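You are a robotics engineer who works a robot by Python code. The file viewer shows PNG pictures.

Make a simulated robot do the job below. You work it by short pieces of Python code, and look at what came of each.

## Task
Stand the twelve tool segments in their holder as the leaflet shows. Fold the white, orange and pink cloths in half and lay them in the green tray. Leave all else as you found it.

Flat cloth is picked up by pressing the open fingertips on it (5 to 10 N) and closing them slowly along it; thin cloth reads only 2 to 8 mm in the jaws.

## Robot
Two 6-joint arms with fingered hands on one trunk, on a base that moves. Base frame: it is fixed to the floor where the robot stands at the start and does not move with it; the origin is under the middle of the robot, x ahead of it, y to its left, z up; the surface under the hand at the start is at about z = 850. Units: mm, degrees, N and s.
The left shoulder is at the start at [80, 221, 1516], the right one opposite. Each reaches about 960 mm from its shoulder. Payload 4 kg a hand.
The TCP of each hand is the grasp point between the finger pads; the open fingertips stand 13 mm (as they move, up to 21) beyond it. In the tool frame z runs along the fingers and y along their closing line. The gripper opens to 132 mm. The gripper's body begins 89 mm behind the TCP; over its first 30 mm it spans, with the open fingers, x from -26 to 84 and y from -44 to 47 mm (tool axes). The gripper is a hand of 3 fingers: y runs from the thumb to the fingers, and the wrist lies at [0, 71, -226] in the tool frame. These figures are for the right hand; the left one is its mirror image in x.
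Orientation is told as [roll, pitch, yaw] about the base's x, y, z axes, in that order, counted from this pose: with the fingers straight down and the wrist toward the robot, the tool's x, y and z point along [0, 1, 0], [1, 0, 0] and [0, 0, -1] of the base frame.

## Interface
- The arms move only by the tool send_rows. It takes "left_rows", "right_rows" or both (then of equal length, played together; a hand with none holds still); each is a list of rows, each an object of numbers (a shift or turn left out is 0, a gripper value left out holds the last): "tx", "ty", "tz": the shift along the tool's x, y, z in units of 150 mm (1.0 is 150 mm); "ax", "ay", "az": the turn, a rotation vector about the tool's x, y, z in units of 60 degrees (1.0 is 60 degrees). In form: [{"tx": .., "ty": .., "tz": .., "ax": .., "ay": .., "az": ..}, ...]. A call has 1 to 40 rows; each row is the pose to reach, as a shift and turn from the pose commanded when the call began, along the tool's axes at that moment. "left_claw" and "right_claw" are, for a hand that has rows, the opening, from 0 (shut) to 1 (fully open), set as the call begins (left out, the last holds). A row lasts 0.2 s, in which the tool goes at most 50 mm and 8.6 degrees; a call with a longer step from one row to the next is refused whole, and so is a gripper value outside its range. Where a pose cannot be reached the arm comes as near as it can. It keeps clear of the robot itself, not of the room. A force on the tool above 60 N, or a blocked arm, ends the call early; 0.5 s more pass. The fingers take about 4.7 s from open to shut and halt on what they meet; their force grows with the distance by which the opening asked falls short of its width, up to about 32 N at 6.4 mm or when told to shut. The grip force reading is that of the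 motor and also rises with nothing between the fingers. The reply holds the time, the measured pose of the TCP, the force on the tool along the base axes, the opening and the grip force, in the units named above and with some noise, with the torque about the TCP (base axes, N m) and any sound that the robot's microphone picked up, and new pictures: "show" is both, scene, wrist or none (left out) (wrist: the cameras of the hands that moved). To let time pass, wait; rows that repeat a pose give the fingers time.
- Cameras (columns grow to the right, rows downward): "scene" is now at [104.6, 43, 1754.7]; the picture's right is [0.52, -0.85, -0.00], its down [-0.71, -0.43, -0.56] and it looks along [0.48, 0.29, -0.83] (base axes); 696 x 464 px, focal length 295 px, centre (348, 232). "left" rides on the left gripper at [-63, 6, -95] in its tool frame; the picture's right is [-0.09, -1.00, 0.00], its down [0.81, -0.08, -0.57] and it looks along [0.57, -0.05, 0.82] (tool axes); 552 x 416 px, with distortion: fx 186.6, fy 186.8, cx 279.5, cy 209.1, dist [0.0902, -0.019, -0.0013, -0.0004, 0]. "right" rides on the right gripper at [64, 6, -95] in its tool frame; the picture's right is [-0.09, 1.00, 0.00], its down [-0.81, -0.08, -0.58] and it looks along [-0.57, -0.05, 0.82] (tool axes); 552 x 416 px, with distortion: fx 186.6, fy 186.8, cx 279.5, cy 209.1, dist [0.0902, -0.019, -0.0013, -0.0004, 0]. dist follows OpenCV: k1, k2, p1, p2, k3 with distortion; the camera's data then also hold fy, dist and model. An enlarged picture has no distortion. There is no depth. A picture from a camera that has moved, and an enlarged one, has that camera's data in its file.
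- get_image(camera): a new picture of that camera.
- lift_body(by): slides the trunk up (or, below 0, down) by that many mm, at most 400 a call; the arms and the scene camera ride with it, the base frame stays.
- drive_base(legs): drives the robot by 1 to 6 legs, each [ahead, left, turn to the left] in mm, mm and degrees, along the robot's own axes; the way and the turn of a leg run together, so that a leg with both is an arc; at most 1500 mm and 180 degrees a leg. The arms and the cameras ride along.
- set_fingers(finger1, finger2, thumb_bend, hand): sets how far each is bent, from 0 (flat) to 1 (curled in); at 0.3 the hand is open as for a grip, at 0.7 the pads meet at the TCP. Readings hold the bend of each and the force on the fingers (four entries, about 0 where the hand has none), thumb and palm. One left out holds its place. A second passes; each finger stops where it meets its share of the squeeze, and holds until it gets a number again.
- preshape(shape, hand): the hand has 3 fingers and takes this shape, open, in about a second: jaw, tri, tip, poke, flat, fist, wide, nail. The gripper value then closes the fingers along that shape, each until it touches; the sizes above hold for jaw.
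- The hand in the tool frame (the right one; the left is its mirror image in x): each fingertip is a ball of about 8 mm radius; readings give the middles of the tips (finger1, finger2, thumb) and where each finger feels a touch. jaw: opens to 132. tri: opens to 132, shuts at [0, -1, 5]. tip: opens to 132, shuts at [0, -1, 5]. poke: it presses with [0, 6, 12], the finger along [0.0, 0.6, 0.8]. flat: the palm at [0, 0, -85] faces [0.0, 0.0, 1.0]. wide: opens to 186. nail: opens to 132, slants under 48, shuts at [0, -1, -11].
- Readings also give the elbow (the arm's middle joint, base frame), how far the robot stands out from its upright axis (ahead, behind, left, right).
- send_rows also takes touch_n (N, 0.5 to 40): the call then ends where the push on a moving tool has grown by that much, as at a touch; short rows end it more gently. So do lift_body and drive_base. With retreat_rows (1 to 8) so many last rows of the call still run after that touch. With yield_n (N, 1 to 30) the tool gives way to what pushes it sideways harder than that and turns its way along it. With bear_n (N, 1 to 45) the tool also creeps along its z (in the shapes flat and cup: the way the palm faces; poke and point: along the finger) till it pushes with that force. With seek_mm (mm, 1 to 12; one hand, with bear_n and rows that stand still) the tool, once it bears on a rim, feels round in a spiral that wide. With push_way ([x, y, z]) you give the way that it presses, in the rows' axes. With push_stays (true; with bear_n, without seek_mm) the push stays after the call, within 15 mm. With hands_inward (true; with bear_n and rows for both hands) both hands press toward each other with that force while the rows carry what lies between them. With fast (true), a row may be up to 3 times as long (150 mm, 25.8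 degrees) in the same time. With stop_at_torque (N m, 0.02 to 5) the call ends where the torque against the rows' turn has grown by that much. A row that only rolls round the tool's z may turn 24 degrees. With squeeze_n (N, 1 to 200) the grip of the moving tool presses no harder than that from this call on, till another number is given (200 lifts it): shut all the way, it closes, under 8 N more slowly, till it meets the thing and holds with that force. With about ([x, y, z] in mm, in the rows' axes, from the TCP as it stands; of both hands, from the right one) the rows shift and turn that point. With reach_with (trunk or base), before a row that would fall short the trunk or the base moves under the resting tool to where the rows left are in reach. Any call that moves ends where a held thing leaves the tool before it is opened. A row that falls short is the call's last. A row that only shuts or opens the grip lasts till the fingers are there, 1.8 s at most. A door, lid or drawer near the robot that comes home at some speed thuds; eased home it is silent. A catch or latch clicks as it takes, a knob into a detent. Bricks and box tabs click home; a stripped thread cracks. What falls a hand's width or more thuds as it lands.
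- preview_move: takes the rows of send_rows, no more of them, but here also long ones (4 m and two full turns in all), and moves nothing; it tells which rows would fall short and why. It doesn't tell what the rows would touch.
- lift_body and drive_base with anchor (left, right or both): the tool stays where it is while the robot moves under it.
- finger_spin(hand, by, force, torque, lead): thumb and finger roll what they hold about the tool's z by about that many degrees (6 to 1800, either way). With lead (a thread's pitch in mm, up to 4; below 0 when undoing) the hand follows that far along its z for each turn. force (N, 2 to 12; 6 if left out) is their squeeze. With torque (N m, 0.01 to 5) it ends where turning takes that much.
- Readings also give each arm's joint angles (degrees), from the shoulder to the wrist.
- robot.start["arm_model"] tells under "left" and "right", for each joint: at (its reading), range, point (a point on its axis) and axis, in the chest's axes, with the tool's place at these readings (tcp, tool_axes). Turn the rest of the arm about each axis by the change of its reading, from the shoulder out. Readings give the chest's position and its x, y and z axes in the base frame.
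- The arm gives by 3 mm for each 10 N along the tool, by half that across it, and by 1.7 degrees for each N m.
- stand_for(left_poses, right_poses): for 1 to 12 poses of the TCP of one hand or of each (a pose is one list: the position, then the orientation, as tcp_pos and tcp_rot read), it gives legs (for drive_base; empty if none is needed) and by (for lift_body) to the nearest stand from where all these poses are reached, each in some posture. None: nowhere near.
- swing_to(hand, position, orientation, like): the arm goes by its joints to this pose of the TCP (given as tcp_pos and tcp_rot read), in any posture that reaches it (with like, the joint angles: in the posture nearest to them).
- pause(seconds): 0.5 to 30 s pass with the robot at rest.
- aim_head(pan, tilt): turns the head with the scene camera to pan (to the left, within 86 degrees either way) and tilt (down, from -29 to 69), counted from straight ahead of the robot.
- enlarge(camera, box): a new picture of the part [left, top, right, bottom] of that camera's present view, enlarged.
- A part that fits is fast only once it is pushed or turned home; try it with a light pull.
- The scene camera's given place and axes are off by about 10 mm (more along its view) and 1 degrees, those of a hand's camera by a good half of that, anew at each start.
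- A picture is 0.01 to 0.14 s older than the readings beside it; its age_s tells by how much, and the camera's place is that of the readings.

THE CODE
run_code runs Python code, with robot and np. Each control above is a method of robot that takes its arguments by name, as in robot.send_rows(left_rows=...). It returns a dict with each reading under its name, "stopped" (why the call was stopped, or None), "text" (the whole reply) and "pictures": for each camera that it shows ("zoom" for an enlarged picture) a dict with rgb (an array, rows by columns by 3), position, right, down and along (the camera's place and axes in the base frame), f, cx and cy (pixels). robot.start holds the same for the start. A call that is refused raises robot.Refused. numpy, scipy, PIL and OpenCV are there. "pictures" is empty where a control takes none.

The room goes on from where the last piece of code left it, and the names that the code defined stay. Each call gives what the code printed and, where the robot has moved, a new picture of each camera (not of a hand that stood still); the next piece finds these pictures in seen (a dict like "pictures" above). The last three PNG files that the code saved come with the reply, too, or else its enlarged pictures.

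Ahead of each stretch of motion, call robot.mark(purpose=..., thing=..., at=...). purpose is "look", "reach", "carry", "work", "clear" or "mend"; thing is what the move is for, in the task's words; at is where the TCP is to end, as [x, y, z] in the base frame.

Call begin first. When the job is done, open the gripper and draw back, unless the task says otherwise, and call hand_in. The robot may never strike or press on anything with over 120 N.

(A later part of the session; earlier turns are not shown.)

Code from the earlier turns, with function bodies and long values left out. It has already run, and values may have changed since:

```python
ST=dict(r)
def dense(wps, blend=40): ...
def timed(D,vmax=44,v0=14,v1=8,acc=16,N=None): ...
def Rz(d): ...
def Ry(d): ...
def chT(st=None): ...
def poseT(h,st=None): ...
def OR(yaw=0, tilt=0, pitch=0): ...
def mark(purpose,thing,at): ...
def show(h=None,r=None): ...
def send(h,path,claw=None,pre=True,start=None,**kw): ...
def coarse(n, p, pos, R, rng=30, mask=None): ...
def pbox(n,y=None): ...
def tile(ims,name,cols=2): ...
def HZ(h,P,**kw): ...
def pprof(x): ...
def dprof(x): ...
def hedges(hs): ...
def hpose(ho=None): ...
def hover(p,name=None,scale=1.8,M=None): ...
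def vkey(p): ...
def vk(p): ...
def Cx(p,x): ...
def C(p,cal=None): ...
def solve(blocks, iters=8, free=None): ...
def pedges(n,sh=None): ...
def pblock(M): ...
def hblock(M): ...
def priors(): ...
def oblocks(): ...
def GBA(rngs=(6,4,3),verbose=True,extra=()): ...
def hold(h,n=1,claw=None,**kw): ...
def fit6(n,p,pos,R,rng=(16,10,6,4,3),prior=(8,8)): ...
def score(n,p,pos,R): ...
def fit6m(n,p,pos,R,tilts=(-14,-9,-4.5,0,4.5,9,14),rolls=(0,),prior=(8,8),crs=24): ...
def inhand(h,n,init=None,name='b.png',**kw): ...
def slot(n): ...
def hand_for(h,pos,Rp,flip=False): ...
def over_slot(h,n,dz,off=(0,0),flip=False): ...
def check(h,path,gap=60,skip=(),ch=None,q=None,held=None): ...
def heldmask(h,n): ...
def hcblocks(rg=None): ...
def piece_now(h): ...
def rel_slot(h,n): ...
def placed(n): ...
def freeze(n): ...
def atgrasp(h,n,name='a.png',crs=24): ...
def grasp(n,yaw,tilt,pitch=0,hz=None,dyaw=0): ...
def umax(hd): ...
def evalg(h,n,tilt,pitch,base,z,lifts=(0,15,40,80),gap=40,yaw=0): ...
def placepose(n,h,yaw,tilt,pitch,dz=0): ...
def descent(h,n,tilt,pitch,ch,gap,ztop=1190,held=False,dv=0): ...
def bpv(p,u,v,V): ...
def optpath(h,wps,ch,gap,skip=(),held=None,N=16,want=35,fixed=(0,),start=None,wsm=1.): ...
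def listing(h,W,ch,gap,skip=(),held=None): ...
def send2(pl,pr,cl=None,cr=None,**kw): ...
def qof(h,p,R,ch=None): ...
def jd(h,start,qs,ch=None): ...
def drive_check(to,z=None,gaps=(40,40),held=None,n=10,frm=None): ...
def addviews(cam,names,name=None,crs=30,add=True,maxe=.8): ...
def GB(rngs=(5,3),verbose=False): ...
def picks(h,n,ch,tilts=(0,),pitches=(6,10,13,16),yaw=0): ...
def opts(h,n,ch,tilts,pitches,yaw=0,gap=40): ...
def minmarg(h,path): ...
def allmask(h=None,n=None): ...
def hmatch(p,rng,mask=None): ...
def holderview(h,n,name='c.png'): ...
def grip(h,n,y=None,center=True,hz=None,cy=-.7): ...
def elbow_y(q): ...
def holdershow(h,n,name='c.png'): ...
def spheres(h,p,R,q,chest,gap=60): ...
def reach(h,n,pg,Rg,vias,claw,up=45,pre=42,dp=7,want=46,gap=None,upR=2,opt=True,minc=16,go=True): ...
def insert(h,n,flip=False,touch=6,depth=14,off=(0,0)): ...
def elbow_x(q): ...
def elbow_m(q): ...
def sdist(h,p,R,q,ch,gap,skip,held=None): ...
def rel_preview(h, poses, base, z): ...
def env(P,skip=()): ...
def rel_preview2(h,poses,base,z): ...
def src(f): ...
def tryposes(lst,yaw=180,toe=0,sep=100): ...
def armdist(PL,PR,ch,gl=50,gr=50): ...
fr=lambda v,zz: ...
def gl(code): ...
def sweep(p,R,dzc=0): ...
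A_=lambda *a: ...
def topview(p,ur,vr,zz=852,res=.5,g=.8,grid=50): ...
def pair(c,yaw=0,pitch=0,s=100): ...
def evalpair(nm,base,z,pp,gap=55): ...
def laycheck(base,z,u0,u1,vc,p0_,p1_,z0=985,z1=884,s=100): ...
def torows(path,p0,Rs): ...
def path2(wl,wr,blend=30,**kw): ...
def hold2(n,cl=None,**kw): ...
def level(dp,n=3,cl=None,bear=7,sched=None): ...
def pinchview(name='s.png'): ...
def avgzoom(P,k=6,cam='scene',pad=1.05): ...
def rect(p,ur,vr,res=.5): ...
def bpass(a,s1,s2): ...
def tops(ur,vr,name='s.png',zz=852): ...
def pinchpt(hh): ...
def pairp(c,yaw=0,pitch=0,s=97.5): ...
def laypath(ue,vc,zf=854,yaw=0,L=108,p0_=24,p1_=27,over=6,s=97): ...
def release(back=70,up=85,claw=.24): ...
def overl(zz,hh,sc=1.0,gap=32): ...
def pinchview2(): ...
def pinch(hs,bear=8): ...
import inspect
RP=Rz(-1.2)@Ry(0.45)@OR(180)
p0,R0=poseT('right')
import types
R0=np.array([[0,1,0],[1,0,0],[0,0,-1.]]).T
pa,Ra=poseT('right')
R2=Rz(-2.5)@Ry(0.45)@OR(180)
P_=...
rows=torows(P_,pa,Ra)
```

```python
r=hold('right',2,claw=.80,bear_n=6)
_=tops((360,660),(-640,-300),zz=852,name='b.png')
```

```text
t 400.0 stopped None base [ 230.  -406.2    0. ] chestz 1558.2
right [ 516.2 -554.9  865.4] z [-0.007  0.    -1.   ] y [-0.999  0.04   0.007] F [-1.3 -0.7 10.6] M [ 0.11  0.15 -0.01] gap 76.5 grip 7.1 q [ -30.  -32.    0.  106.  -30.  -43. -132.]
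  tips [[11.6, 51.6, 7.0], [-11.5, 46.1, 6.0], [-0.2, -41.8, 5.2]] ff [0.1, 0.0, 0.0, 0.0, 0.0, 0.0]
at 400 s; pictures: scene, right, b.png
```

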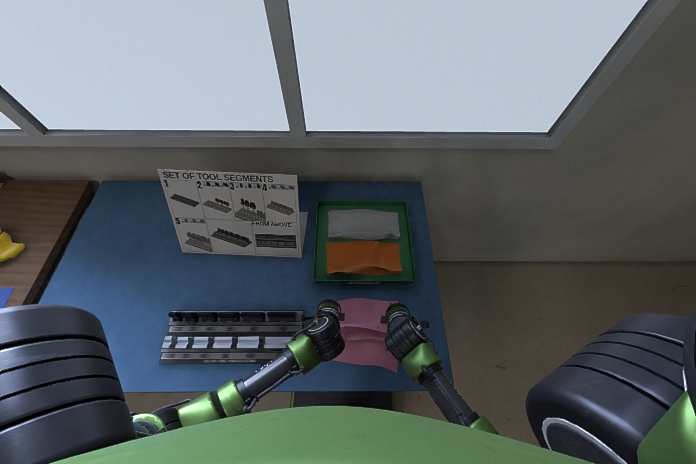

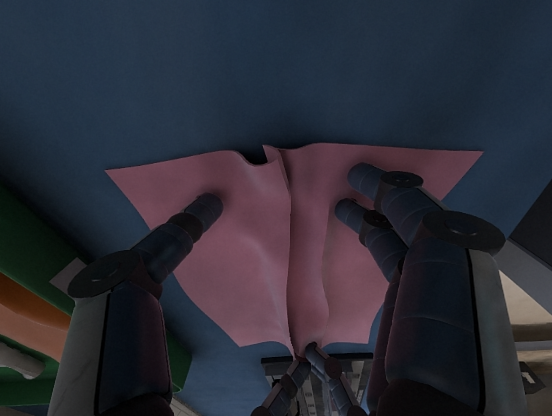

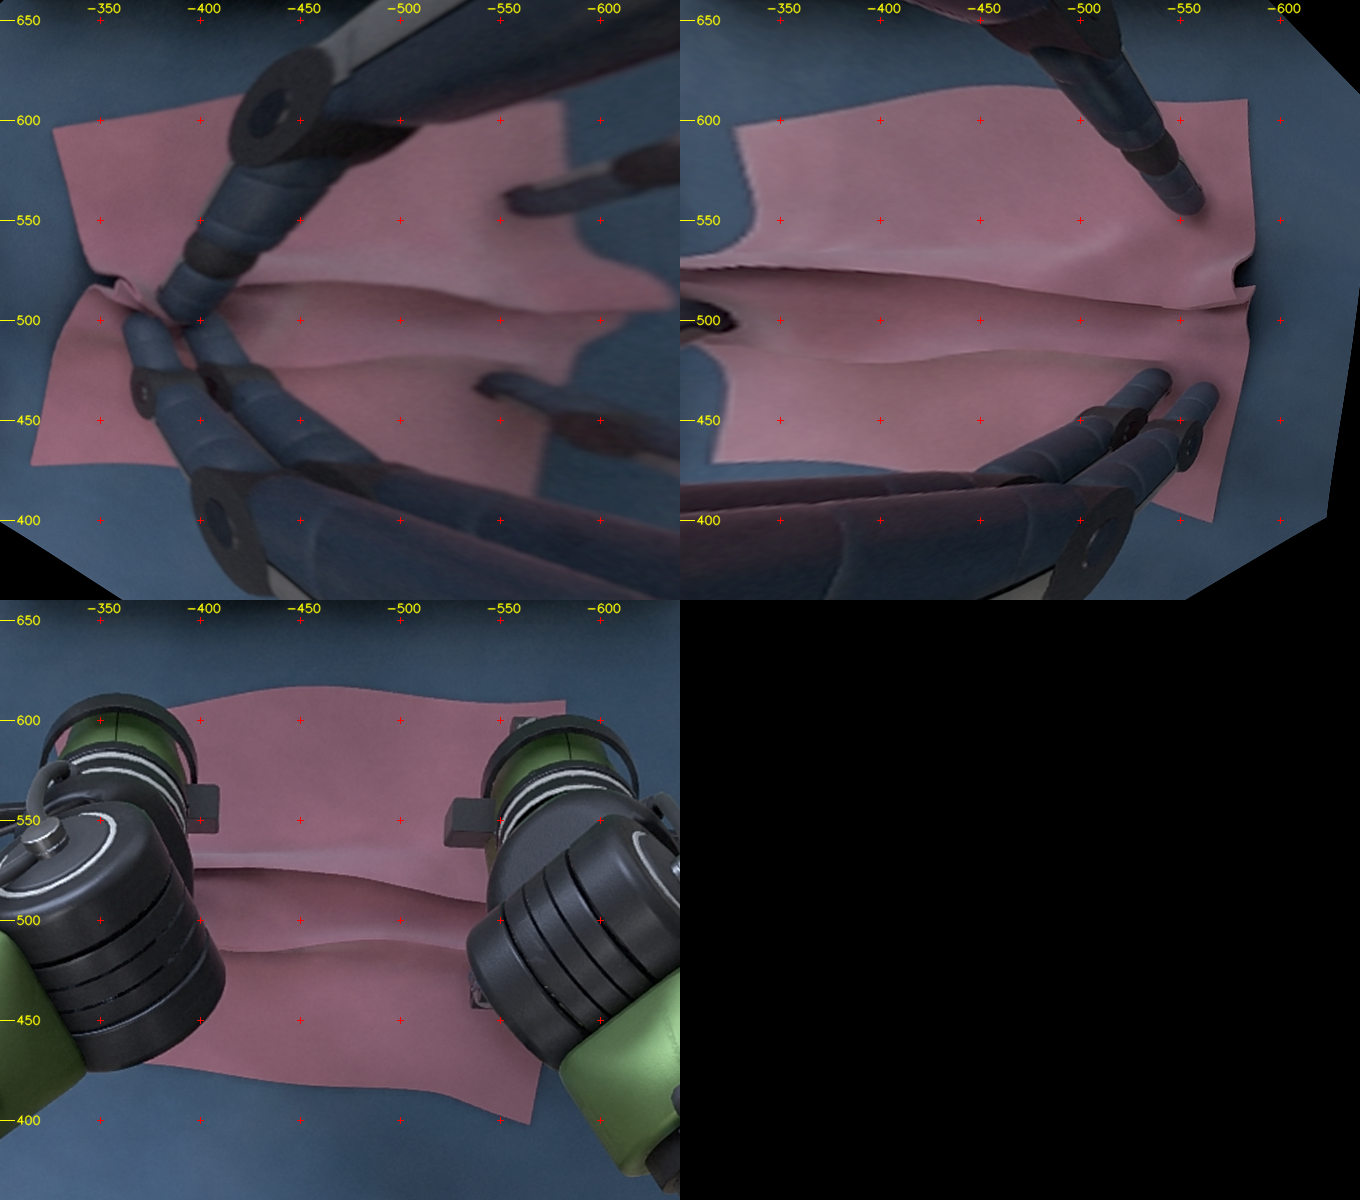

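```python
pa,Ra=poseT('right'); R3=Rz(-8)@Ry(0.45)@OR(180)
P_=[(pa+[0,0,11],Ra),(pa+[0,0,21],Ra)]+timed(dense([(pa+[0,0,21],Ra),(pa+[-12,2,29],Ra),(np.array([455,-545,888.]),R3),(np.array([450,-544,865.6]),R3)],12),vmax=9,v0=6,v1=3,acc=2)
print(len(P_)); check('right',P_,40)
mark('mend','pink cloth',P_[-1][0])
r=send('right',P_,claw=.11)
_=tops((340,660),(-640,-300),zz=852,name='b.png')
```

```text
13
right n 13 dmax 481 margin 28.2 qend [-54. -37.   0. 109. -42. -58. -99.] min [ -54.  -38.    0.  109.  -42.  -59. -134.] max [-30. -32.   0. 113. -28. -45. -99.] maxstep 5.0
  clear [(1, 'table', 'tip', 12), (86, 'tray', 'finger', 0), (233, 'holder', 'finger', 12), (250, 'd80', 'block', 12), (258, 'p80', 'block', 12)]
t 401.4 stopped stopped in row 4 (right hand): the held thing left the tool; the commanded pose is now the measured one base [ 230.  -406.2    0. ] chestz 1558.0
right [ 504.8 -554.   888.4] z [-0.005  0.    -1.   ] y [-0.999  0.049  0.005] F [ 0.2 -1.5 -0.9] M [0.26 0.02 0.  ] gap 14.3 grip 0.1 q [ -33.  -34.    0.  112.  -30.  -48. -129.]
at 401 s; pictures: scene, right, b.png
```

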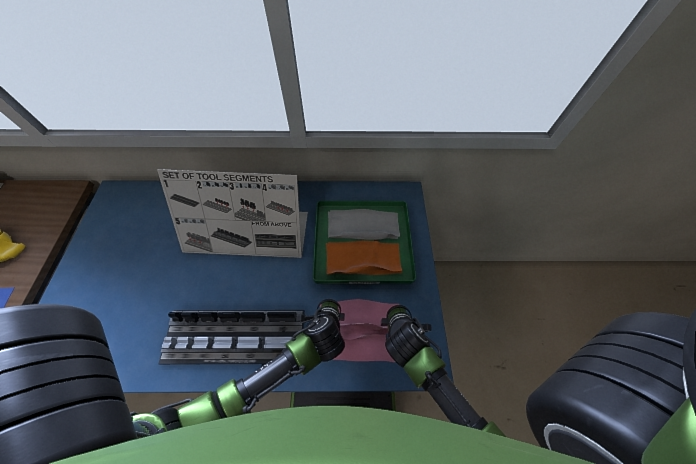

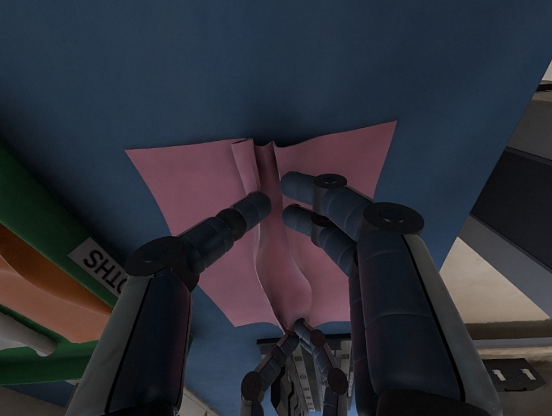

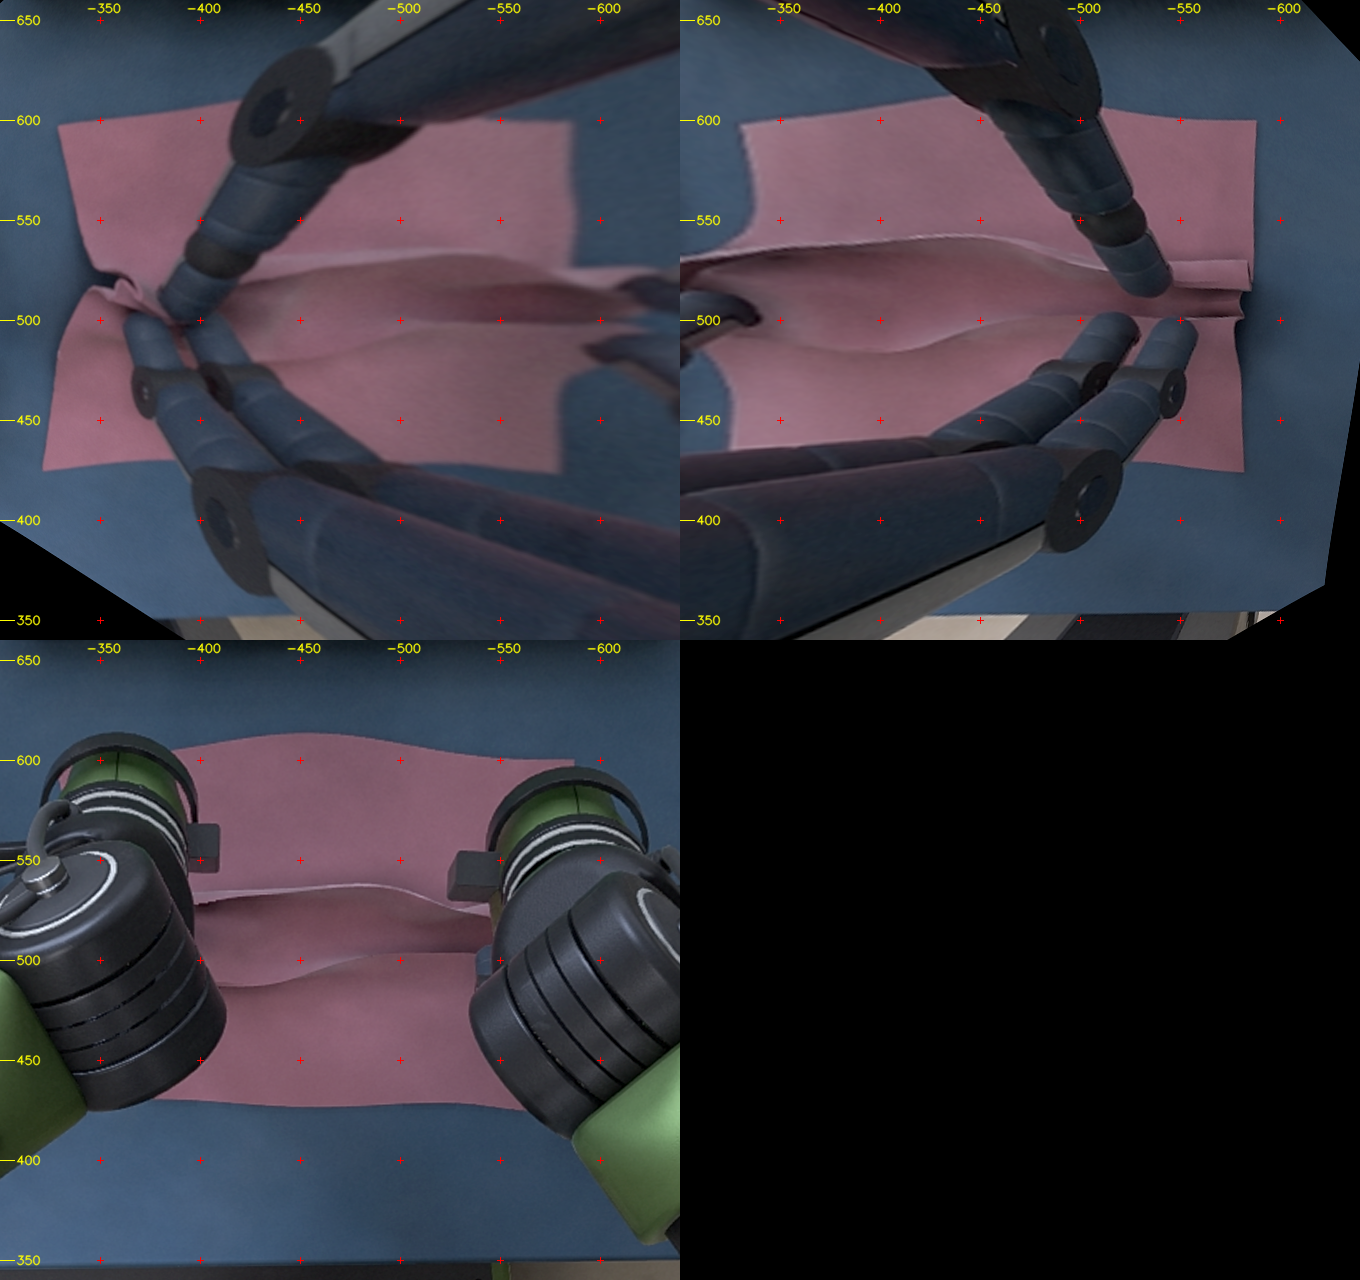

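```python
pa,Ra=poseT('right'); R3=Rz(-3)@Ry(0.45)@OR(180)
P_=timed(dense([(pa,Ra),(np.array([464,-549,888.]),R3),(np.array([457,-548,865.6]),R3)],12),vmax=12,v0=4,v1=3,acc=3)
R4=Rz(-10)@Ry(0.45)@OR(180)
D_=timed(dense([P_[-1],(np.array([425,-538,865.6]),Rz(-6)@Ry(0.45)@OR(180)),(np.array([396,-521,865.6]),R4)],20),vmax=9,v0=3,v1=3,acc=2)
print(len(P_),len(D_)); check('right',P_+D_,16); print(armdist([poseT('left')],[D_[-1]],chT(),12,16))
pv=robot.preview_move(right_rows=torows(P_+D_,pa,Ra)); print(pv['text'][:300])
```

```text
8 10
right n 18 dmax 482 margin 23.7 qend [-83. -36.   0. 108. -40. -78. -76.] min [ -83.  -38.    0.  108.  -42.  -78. -128.] max [-34. -35.   0. 113. -31. -48. -76.] maxstep 5.0
  clear [(1, 'table', 'tip', 7), (107, 'tray', 'finger', 0), (215, 'holder', 'finger', 17), (234, 'd80', 'block', 17), (260, 'p80', 'block', 7)]
[(91, 'wrist', 'wrist')]
every row is in reach
right fingertips at the last pose, as now bent (base frame): [[638.0, -139.0, 862.0], [626.0, -118.0, 862.0], [653.0, -116.0, 863.0]]
at 401 s; pictures: scene
```

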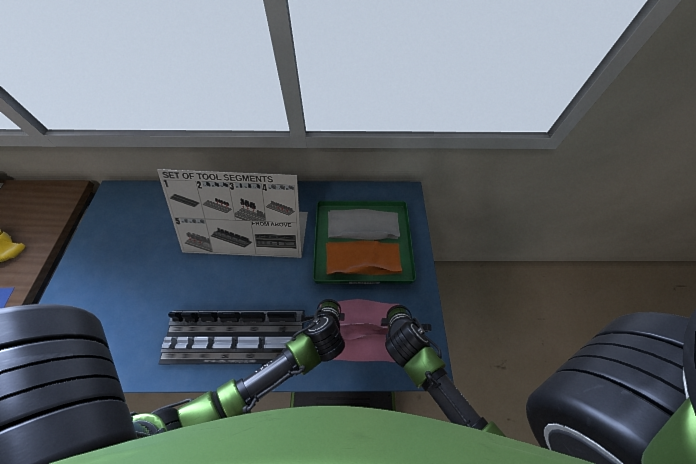

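```python
R4=Rz(-6)@Ry(0.45)@OR(180)
r=send('right',P_)
pa,Ra=poseT('right')
D_=timed(dense([(pa,Ra),(pa+[-27,9,0],Rz(-4.5)@Ry(0.45)@OR(180)),(pa+[-52,22,0],R4)],20),vmax=8,v0=3,v1=3,acc=2)
D_=[(pa,Ra)]*2+D_
r=send('right',D_,bear_n=5)
_=tops((340,660),(-640,-300),zz=852,name='b.png')
```

```text
t 403.5 stopped None base [ 230.  -406.2    0. ] chestz 1558.0
right [ 457.3 -548.2  866. ] z [-0.005  0.002 -1.   ] y [-0.999  0.049  0.005] F [ 0.7 -0.5  0.5] M [0.09 0.13 0.01] gap 15.3 grip 0.1 q [ -49.  -38.    0.  109.  -40.  -52. -108.]
t 406.3 stopped None base [ 230.  -406.2    0. ] chestz 1558.0
right [ 405.5 -526.2  865.1] z [-0.01   0.001 -1.   ] y [-0.994  0.11   0.01 ] F [ 2.9 -1.4  3.5] M [0.11 0.11 0.  ] gap 15.0 grip 0.0 q [-78. -38.   0. 109. -42. -72. -82.]
at 406 s; pictures: scene, right, b.png
```

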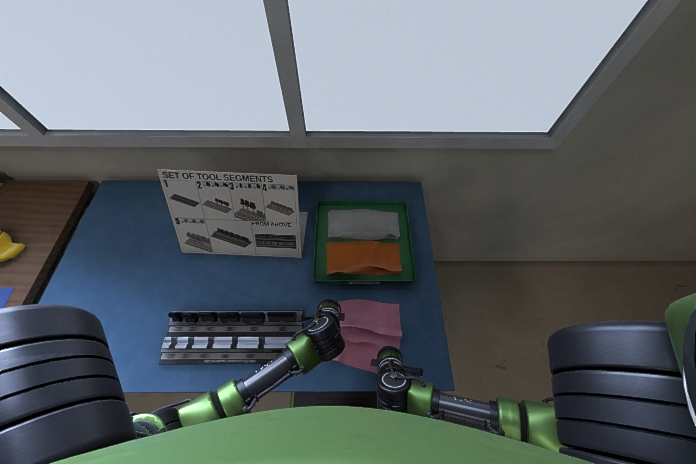

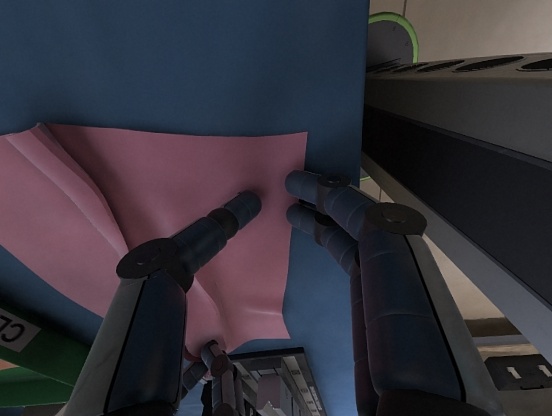

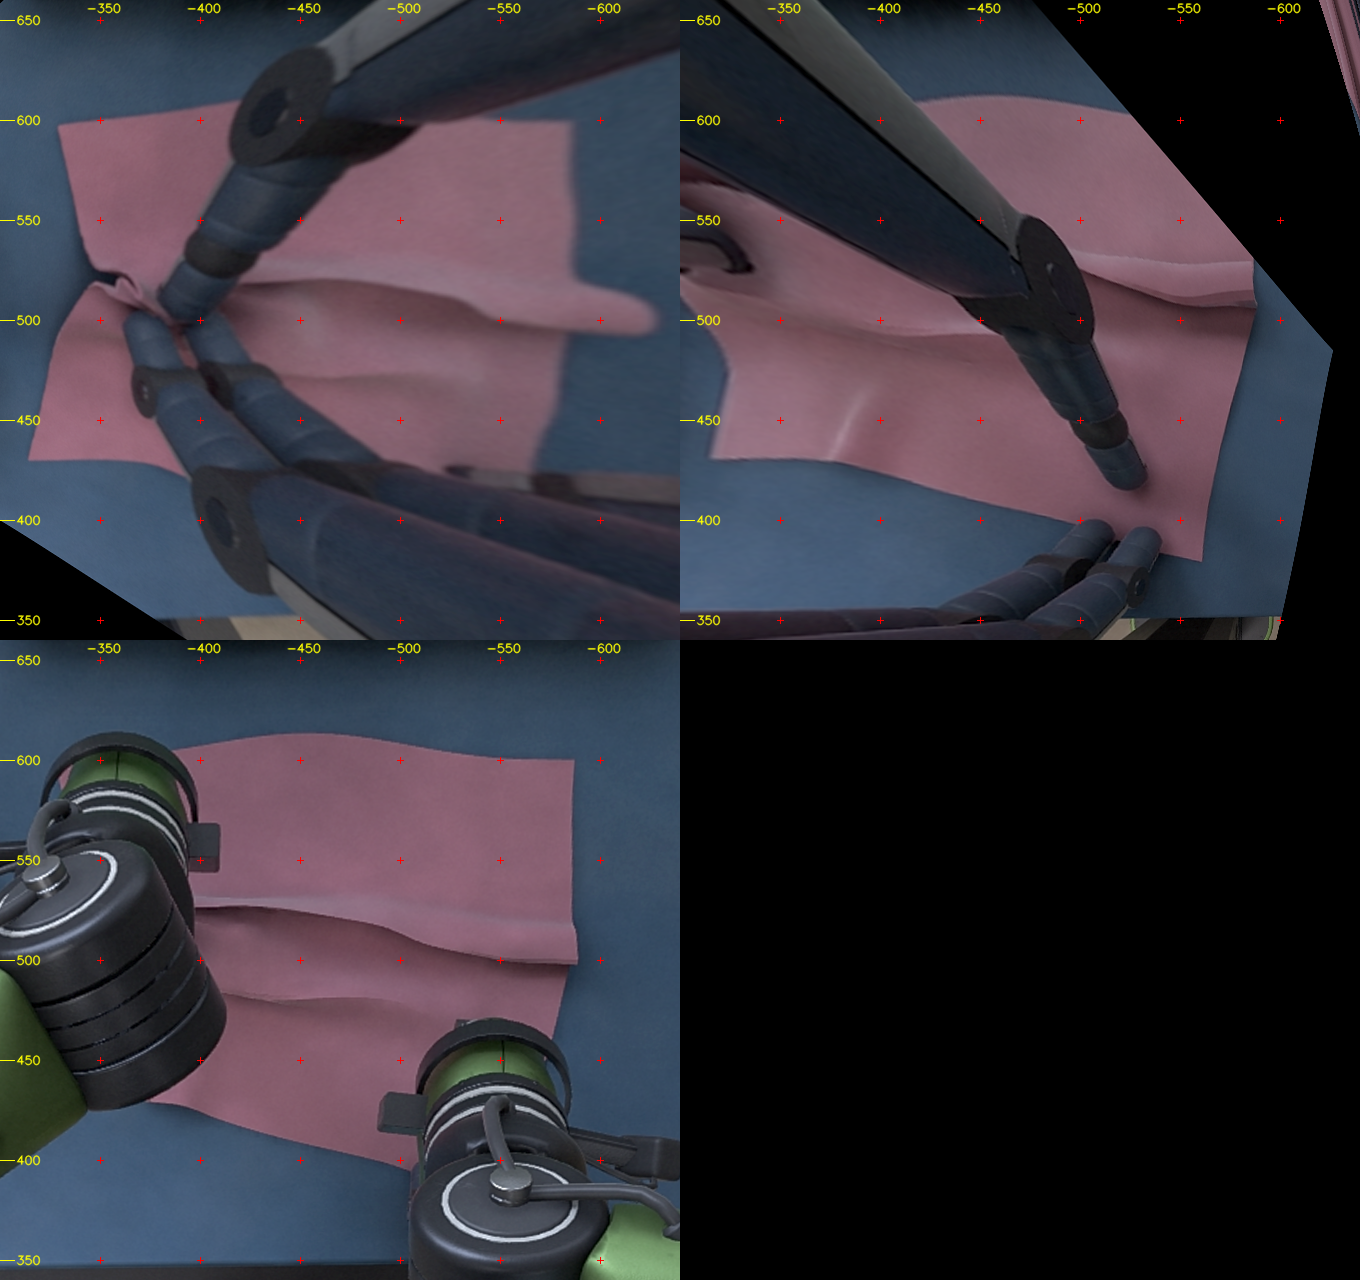

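```python
pa,Ra=poseT('right'); R3=Rz(0)@Ry(0.45)@OR(180)
P_=timed(dense([(pa,Ra),(pa+[4,-1,24],Ra),(np.array([480,-542,897.]),Rz(-3)@R3),(np.array([556,-554,890.]),R3),(np.array([560,-555,865.8]),R3)],16),vmax=24,v0=6,v1=3,acc=4)
pe=P_[-1][0]
D_=timed(dense([(pe,R3),(pe+[25,7,0],Rz(3)@R3),(pe+[48,17,0],Rz(6)@R3)],20),vmax=8,v0=3,v1=3,acc=2)
print(len(P_),len(D_)); check('right',P_+D_,16)
r=send('right',P_)
pa,Ra=poseT('right')
D_=[(pa,Ra)]*2+timed(dense([(pa,Ra),(pa+[25,7,0],Rz(3)@R3),(pa+[48,17,0],Rz(6)@R3)],20),vmax=8,v0=3,v1=3,acc=2)
r=send('right',D_,bear_n=5)
_=tops((340,680),(-640,-300),zz=852,name='b.png')
```

```text
12 8
right n 20 dmax 524 margin 13.8 qend [ -20.  -19.    0.   99.  -14.  -42. -158.] min [ -78.  -39.    0.   99.  -41.  -73. -158.] max [-20. -19.   0. 114. -14. -42. -83.] maxstep 11.0
  clear [(2, 'table', 'tip', 11), (9, 'tray', 'finger', 19), (221, 'holder', 'finger', 0), (240, 'd80', 'block', 0), (244, 'p80', 'block', 19)]
t 409.3 stopped None base [ 230.  -406.2    0. ] chestz 1558.2
right [ 559.8 -554.1  865.6] z [-0.009 -0.005 -1.   ] y [-1.     0.002  0.009] F [-0.9  0.   4.2] M [ 0.01 -0.08 -0.01] gap 13.3 grip 0.1 q [ -23.  -26.    0.  103.  -22.  -42. -145.]
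t 411.9 stopped None base [ 230.  -406.2    0. ] chestz 1558.1
right [ 606.9 -537.1  865.2] z [-0.007  0.004 -1.   ] y [-0.994 -0.106  0.007] F [-3.1 -2.4  4.3] M [ 0.07 -0.05 -0.02] gap 15.0 grip 0.1 q [ -20.  -20.    0.   99.  -13.  -41. -158.]
at 412 s; pictures: scene, right, b.png
```

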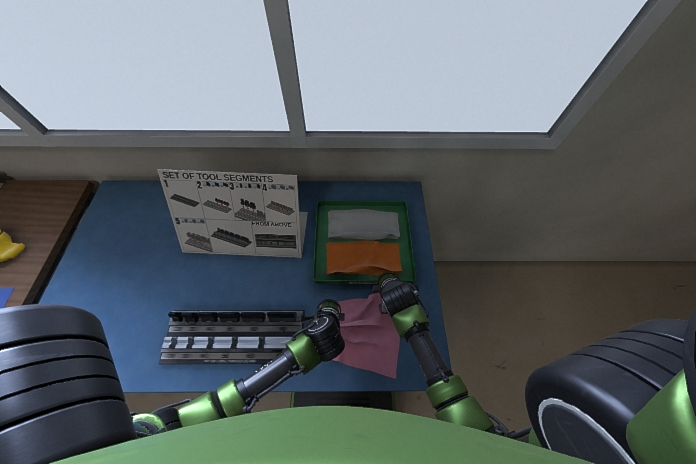

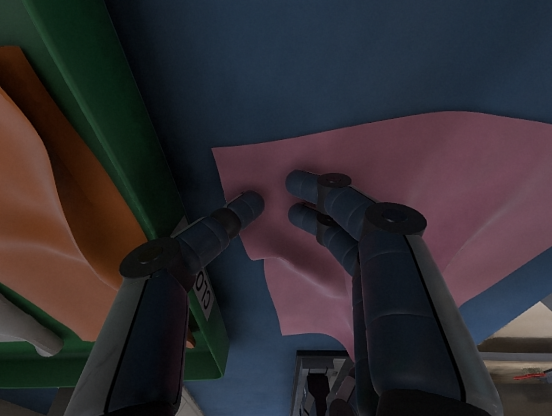

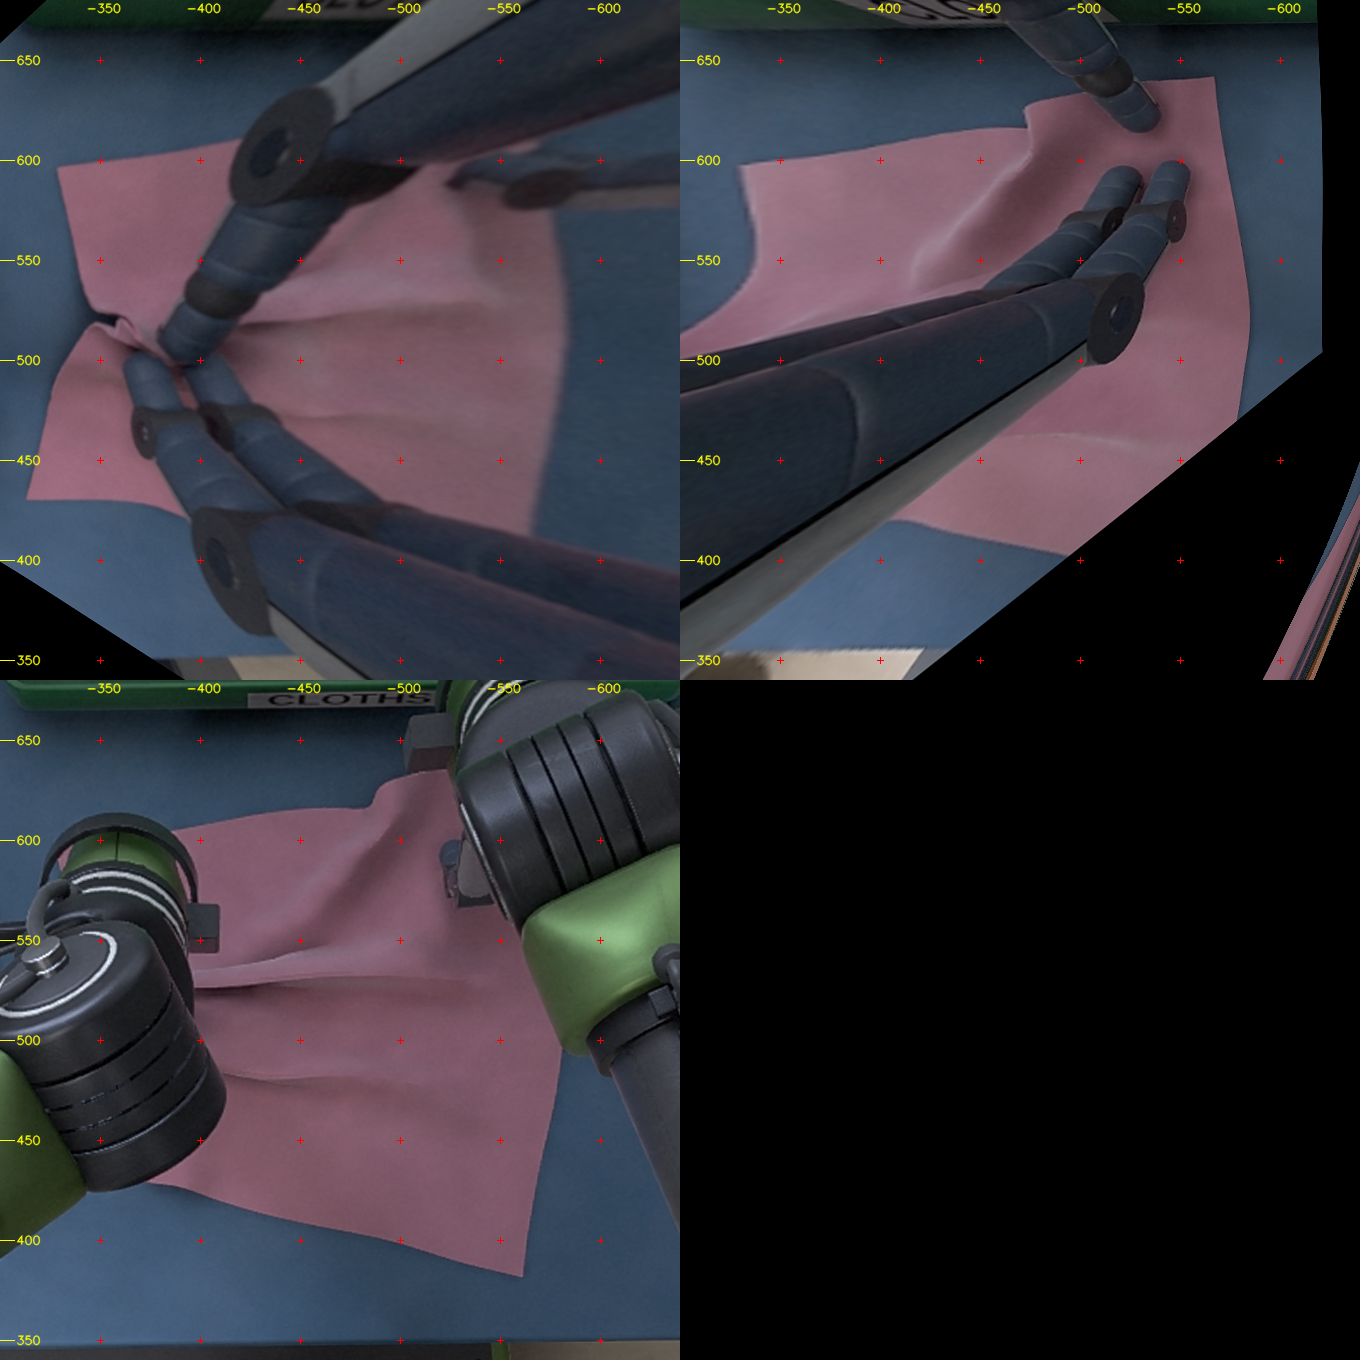

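```python
pa,Ra=poseT('right'); R3=Rz(-1)@Ry(0.45)@OR(180)
P_=timed(dense([(pa,Ra),(pa+[-4,0,18],Ra),(np.array([560,-544,892.]),Rz(2)@R3)],10),vmax=20,v0=9,v1=14,acc=5)
check('right',P_,16)
mark('reach','pink cloth',np.array([513,-551,865.]))
r=send('right',P_)
pa,Ra=poseT('right')
P_=timed(dense([(pa,Ra),(np.array([516,-550.5,888.]),R3),(np.array([513,-551,865.4]),R3)],14),vmax=11,v0=8,v1=3,acc=2)
print(len(P_)); check('right',P_,60)
r=send('right',P_,claw=.45)
r=hold('right',2,bear_n=7)
_=tops((340,680),(-640,-300),zz=852,name='b.png')
```

```text
right n 4 dmax 514 margin 13.3 qend [ -25.  -27.    0.  108.  -21.  -46. -146.] min [ -25.  -27.    0.  101.  -21.  -46. -159.] max [ -21.  -20.    0.  108.  -13.  -43. -146.] maxstep 5.0
  clear [(12, 'table', 'tip', 0), (19, 'tray', 'finger', 0), (235, 'holder', 'tip', 0), (246, 'p80', 'block', 0), (263, 'd80', 'finger', 2)]
t 413.2 stopped None base [ 230.  -406.2    0. ] chestz 1558.0
right [ 561.1 -544.6  891.7] z [-0.005 -0.    -1.   ] y [-1.    -0.019  0.005] F [ 0.4 -0.5  0.3] M [0.06 0.08 0.  ] gap 15.0 grip 0.1 q [ -25.  -27.    0.  108.  -21.  -46. -146.]
8
right n 8 dmax 491 margin 27.9 qend [ -31.  -32.    0.  107.  -30.  -44. -131.] min [ -31.  -32.    0.  107.  -30.  -46. -144.] max [ -26.  -28.    0.  110.  -22.  -44. -131.] maxstep 3.0
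  clear [(1, 'table', 'tip', 7), (58, 'tray', 'finger', 0), (243, 'holder', 'tip', 0), (252, 'p80', 'block', 7), (258, 'd80', 'block', 7)]
t 415.2 stopped None base [ 230.  -406.2    0. ] chestz 1558.1
right [ 512.5 -550.6  865.4] z [-0.007  0.    -1.   ] y [-1.     0.014  0.007] F [ 0.4 -0.5  1.6] M [0.07 0.1  0.01] gap 59.2 grip 0.1 q [ -32.  -32.    0.  106.  -30.  -44. -131.]
t 416.1 stopped None base [ 230.  -406.2    0. ] chestz 1558.1
right [ 512.7 -550.4  865. ] z [-0.005 -0.002 -1.   ] y [-1.     0.014  0.005] F [ 0.6 -1.2  7. ] M [0.03 0.15 0.  ] gap 59.2 grip 0.0 q [ -32.  -32.    0.  106.  -30.  -43. -131.]
  tips [[11.8, 38.0, 4.4], [-11.5, 37.0, 4.8], [0.1, -39.1, 4.6]] ff [0.1, 0.0, 0.0, 0.1, 0.0, 0.1]
at 416 s; pictures: scene, right, b.png
```

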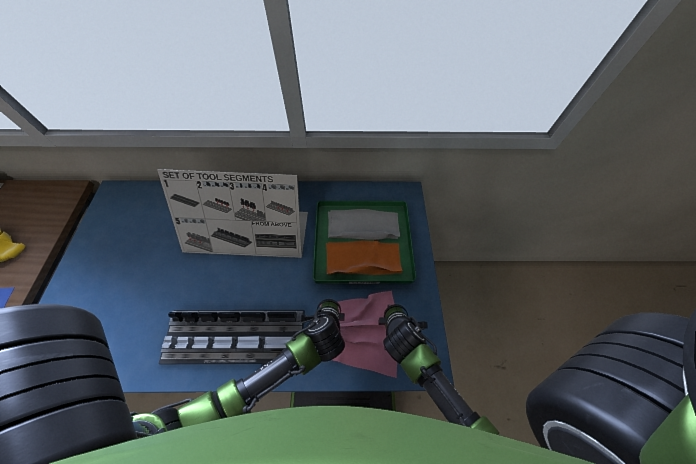

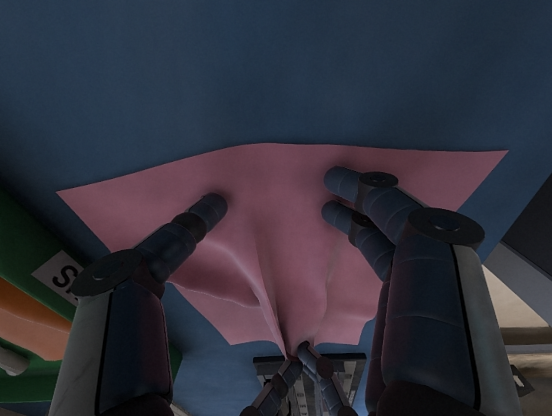

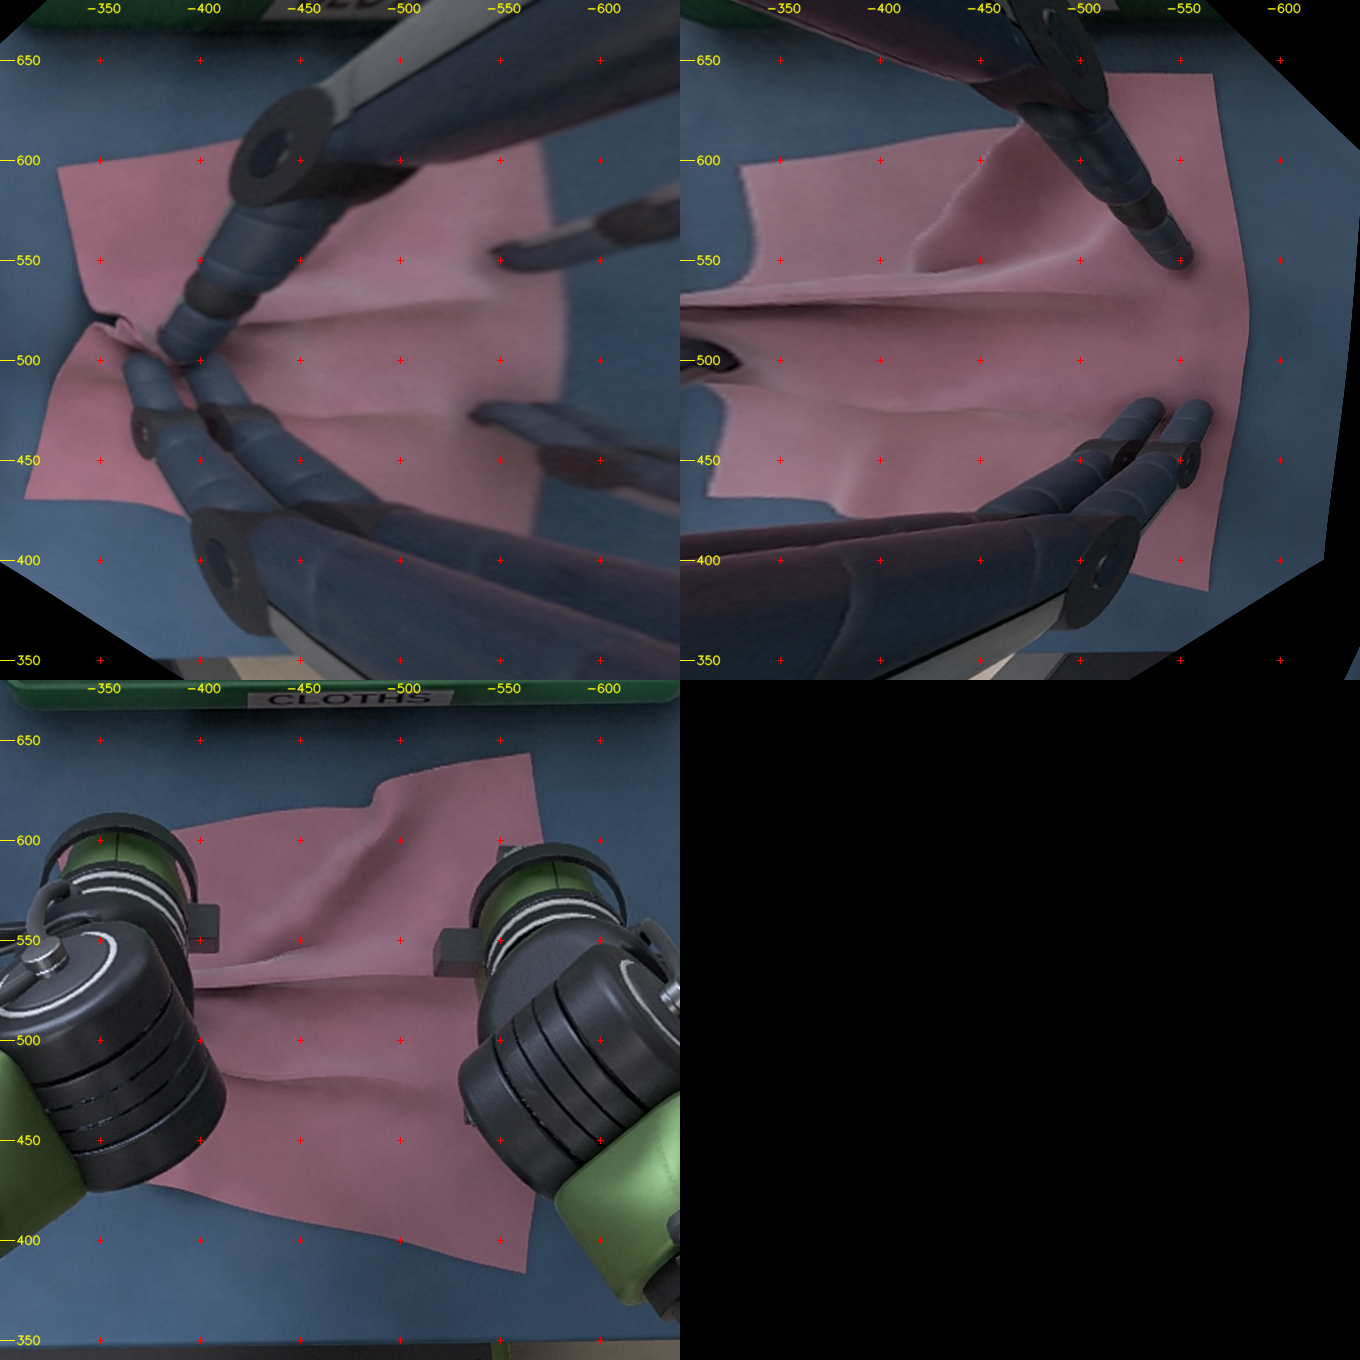

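```python
mark('work','pink cloth',poseT('right')[0])
r=pinch(['right'])
_=tops((360,680),(-640,-300),zz=852,name='b.png')
pinchview2()
```

```text
418.5 None [(14.6, 31.5)]
t 418.5 stopped None base [ 230.  -406.2    0. ] chestz 1558.2
left [ 522.2 -369.   884.6] z [ 0.019  0.001 -1.   ] y [-1.     0.017 -0.019] F [-0.7  0.6  0.1] M [-0.08 -0.06 -0.01] gap 8.8 grip 32.3 q [ -53.  -22.    0.  104.  -37.  -60. -115.]
right [ 512.8 -549.4  863.8] z [-0.005  0.004 -1.   ] y [-1.     0.012  0.005] F [-1.2 -0.1  9.9] M [0.14 0.13 0.02] gap 14.6 grip 31.5 q [ -31.  -32.    0.  106.  -30.  -43. -131.]
   right tips [[11.3, 9.3, 2.0], [-12.0, 6.1, 1.3], [0.1, -4.8, -3.5]]
at 419 s; pictures: scene, right, b.png, a.png
```

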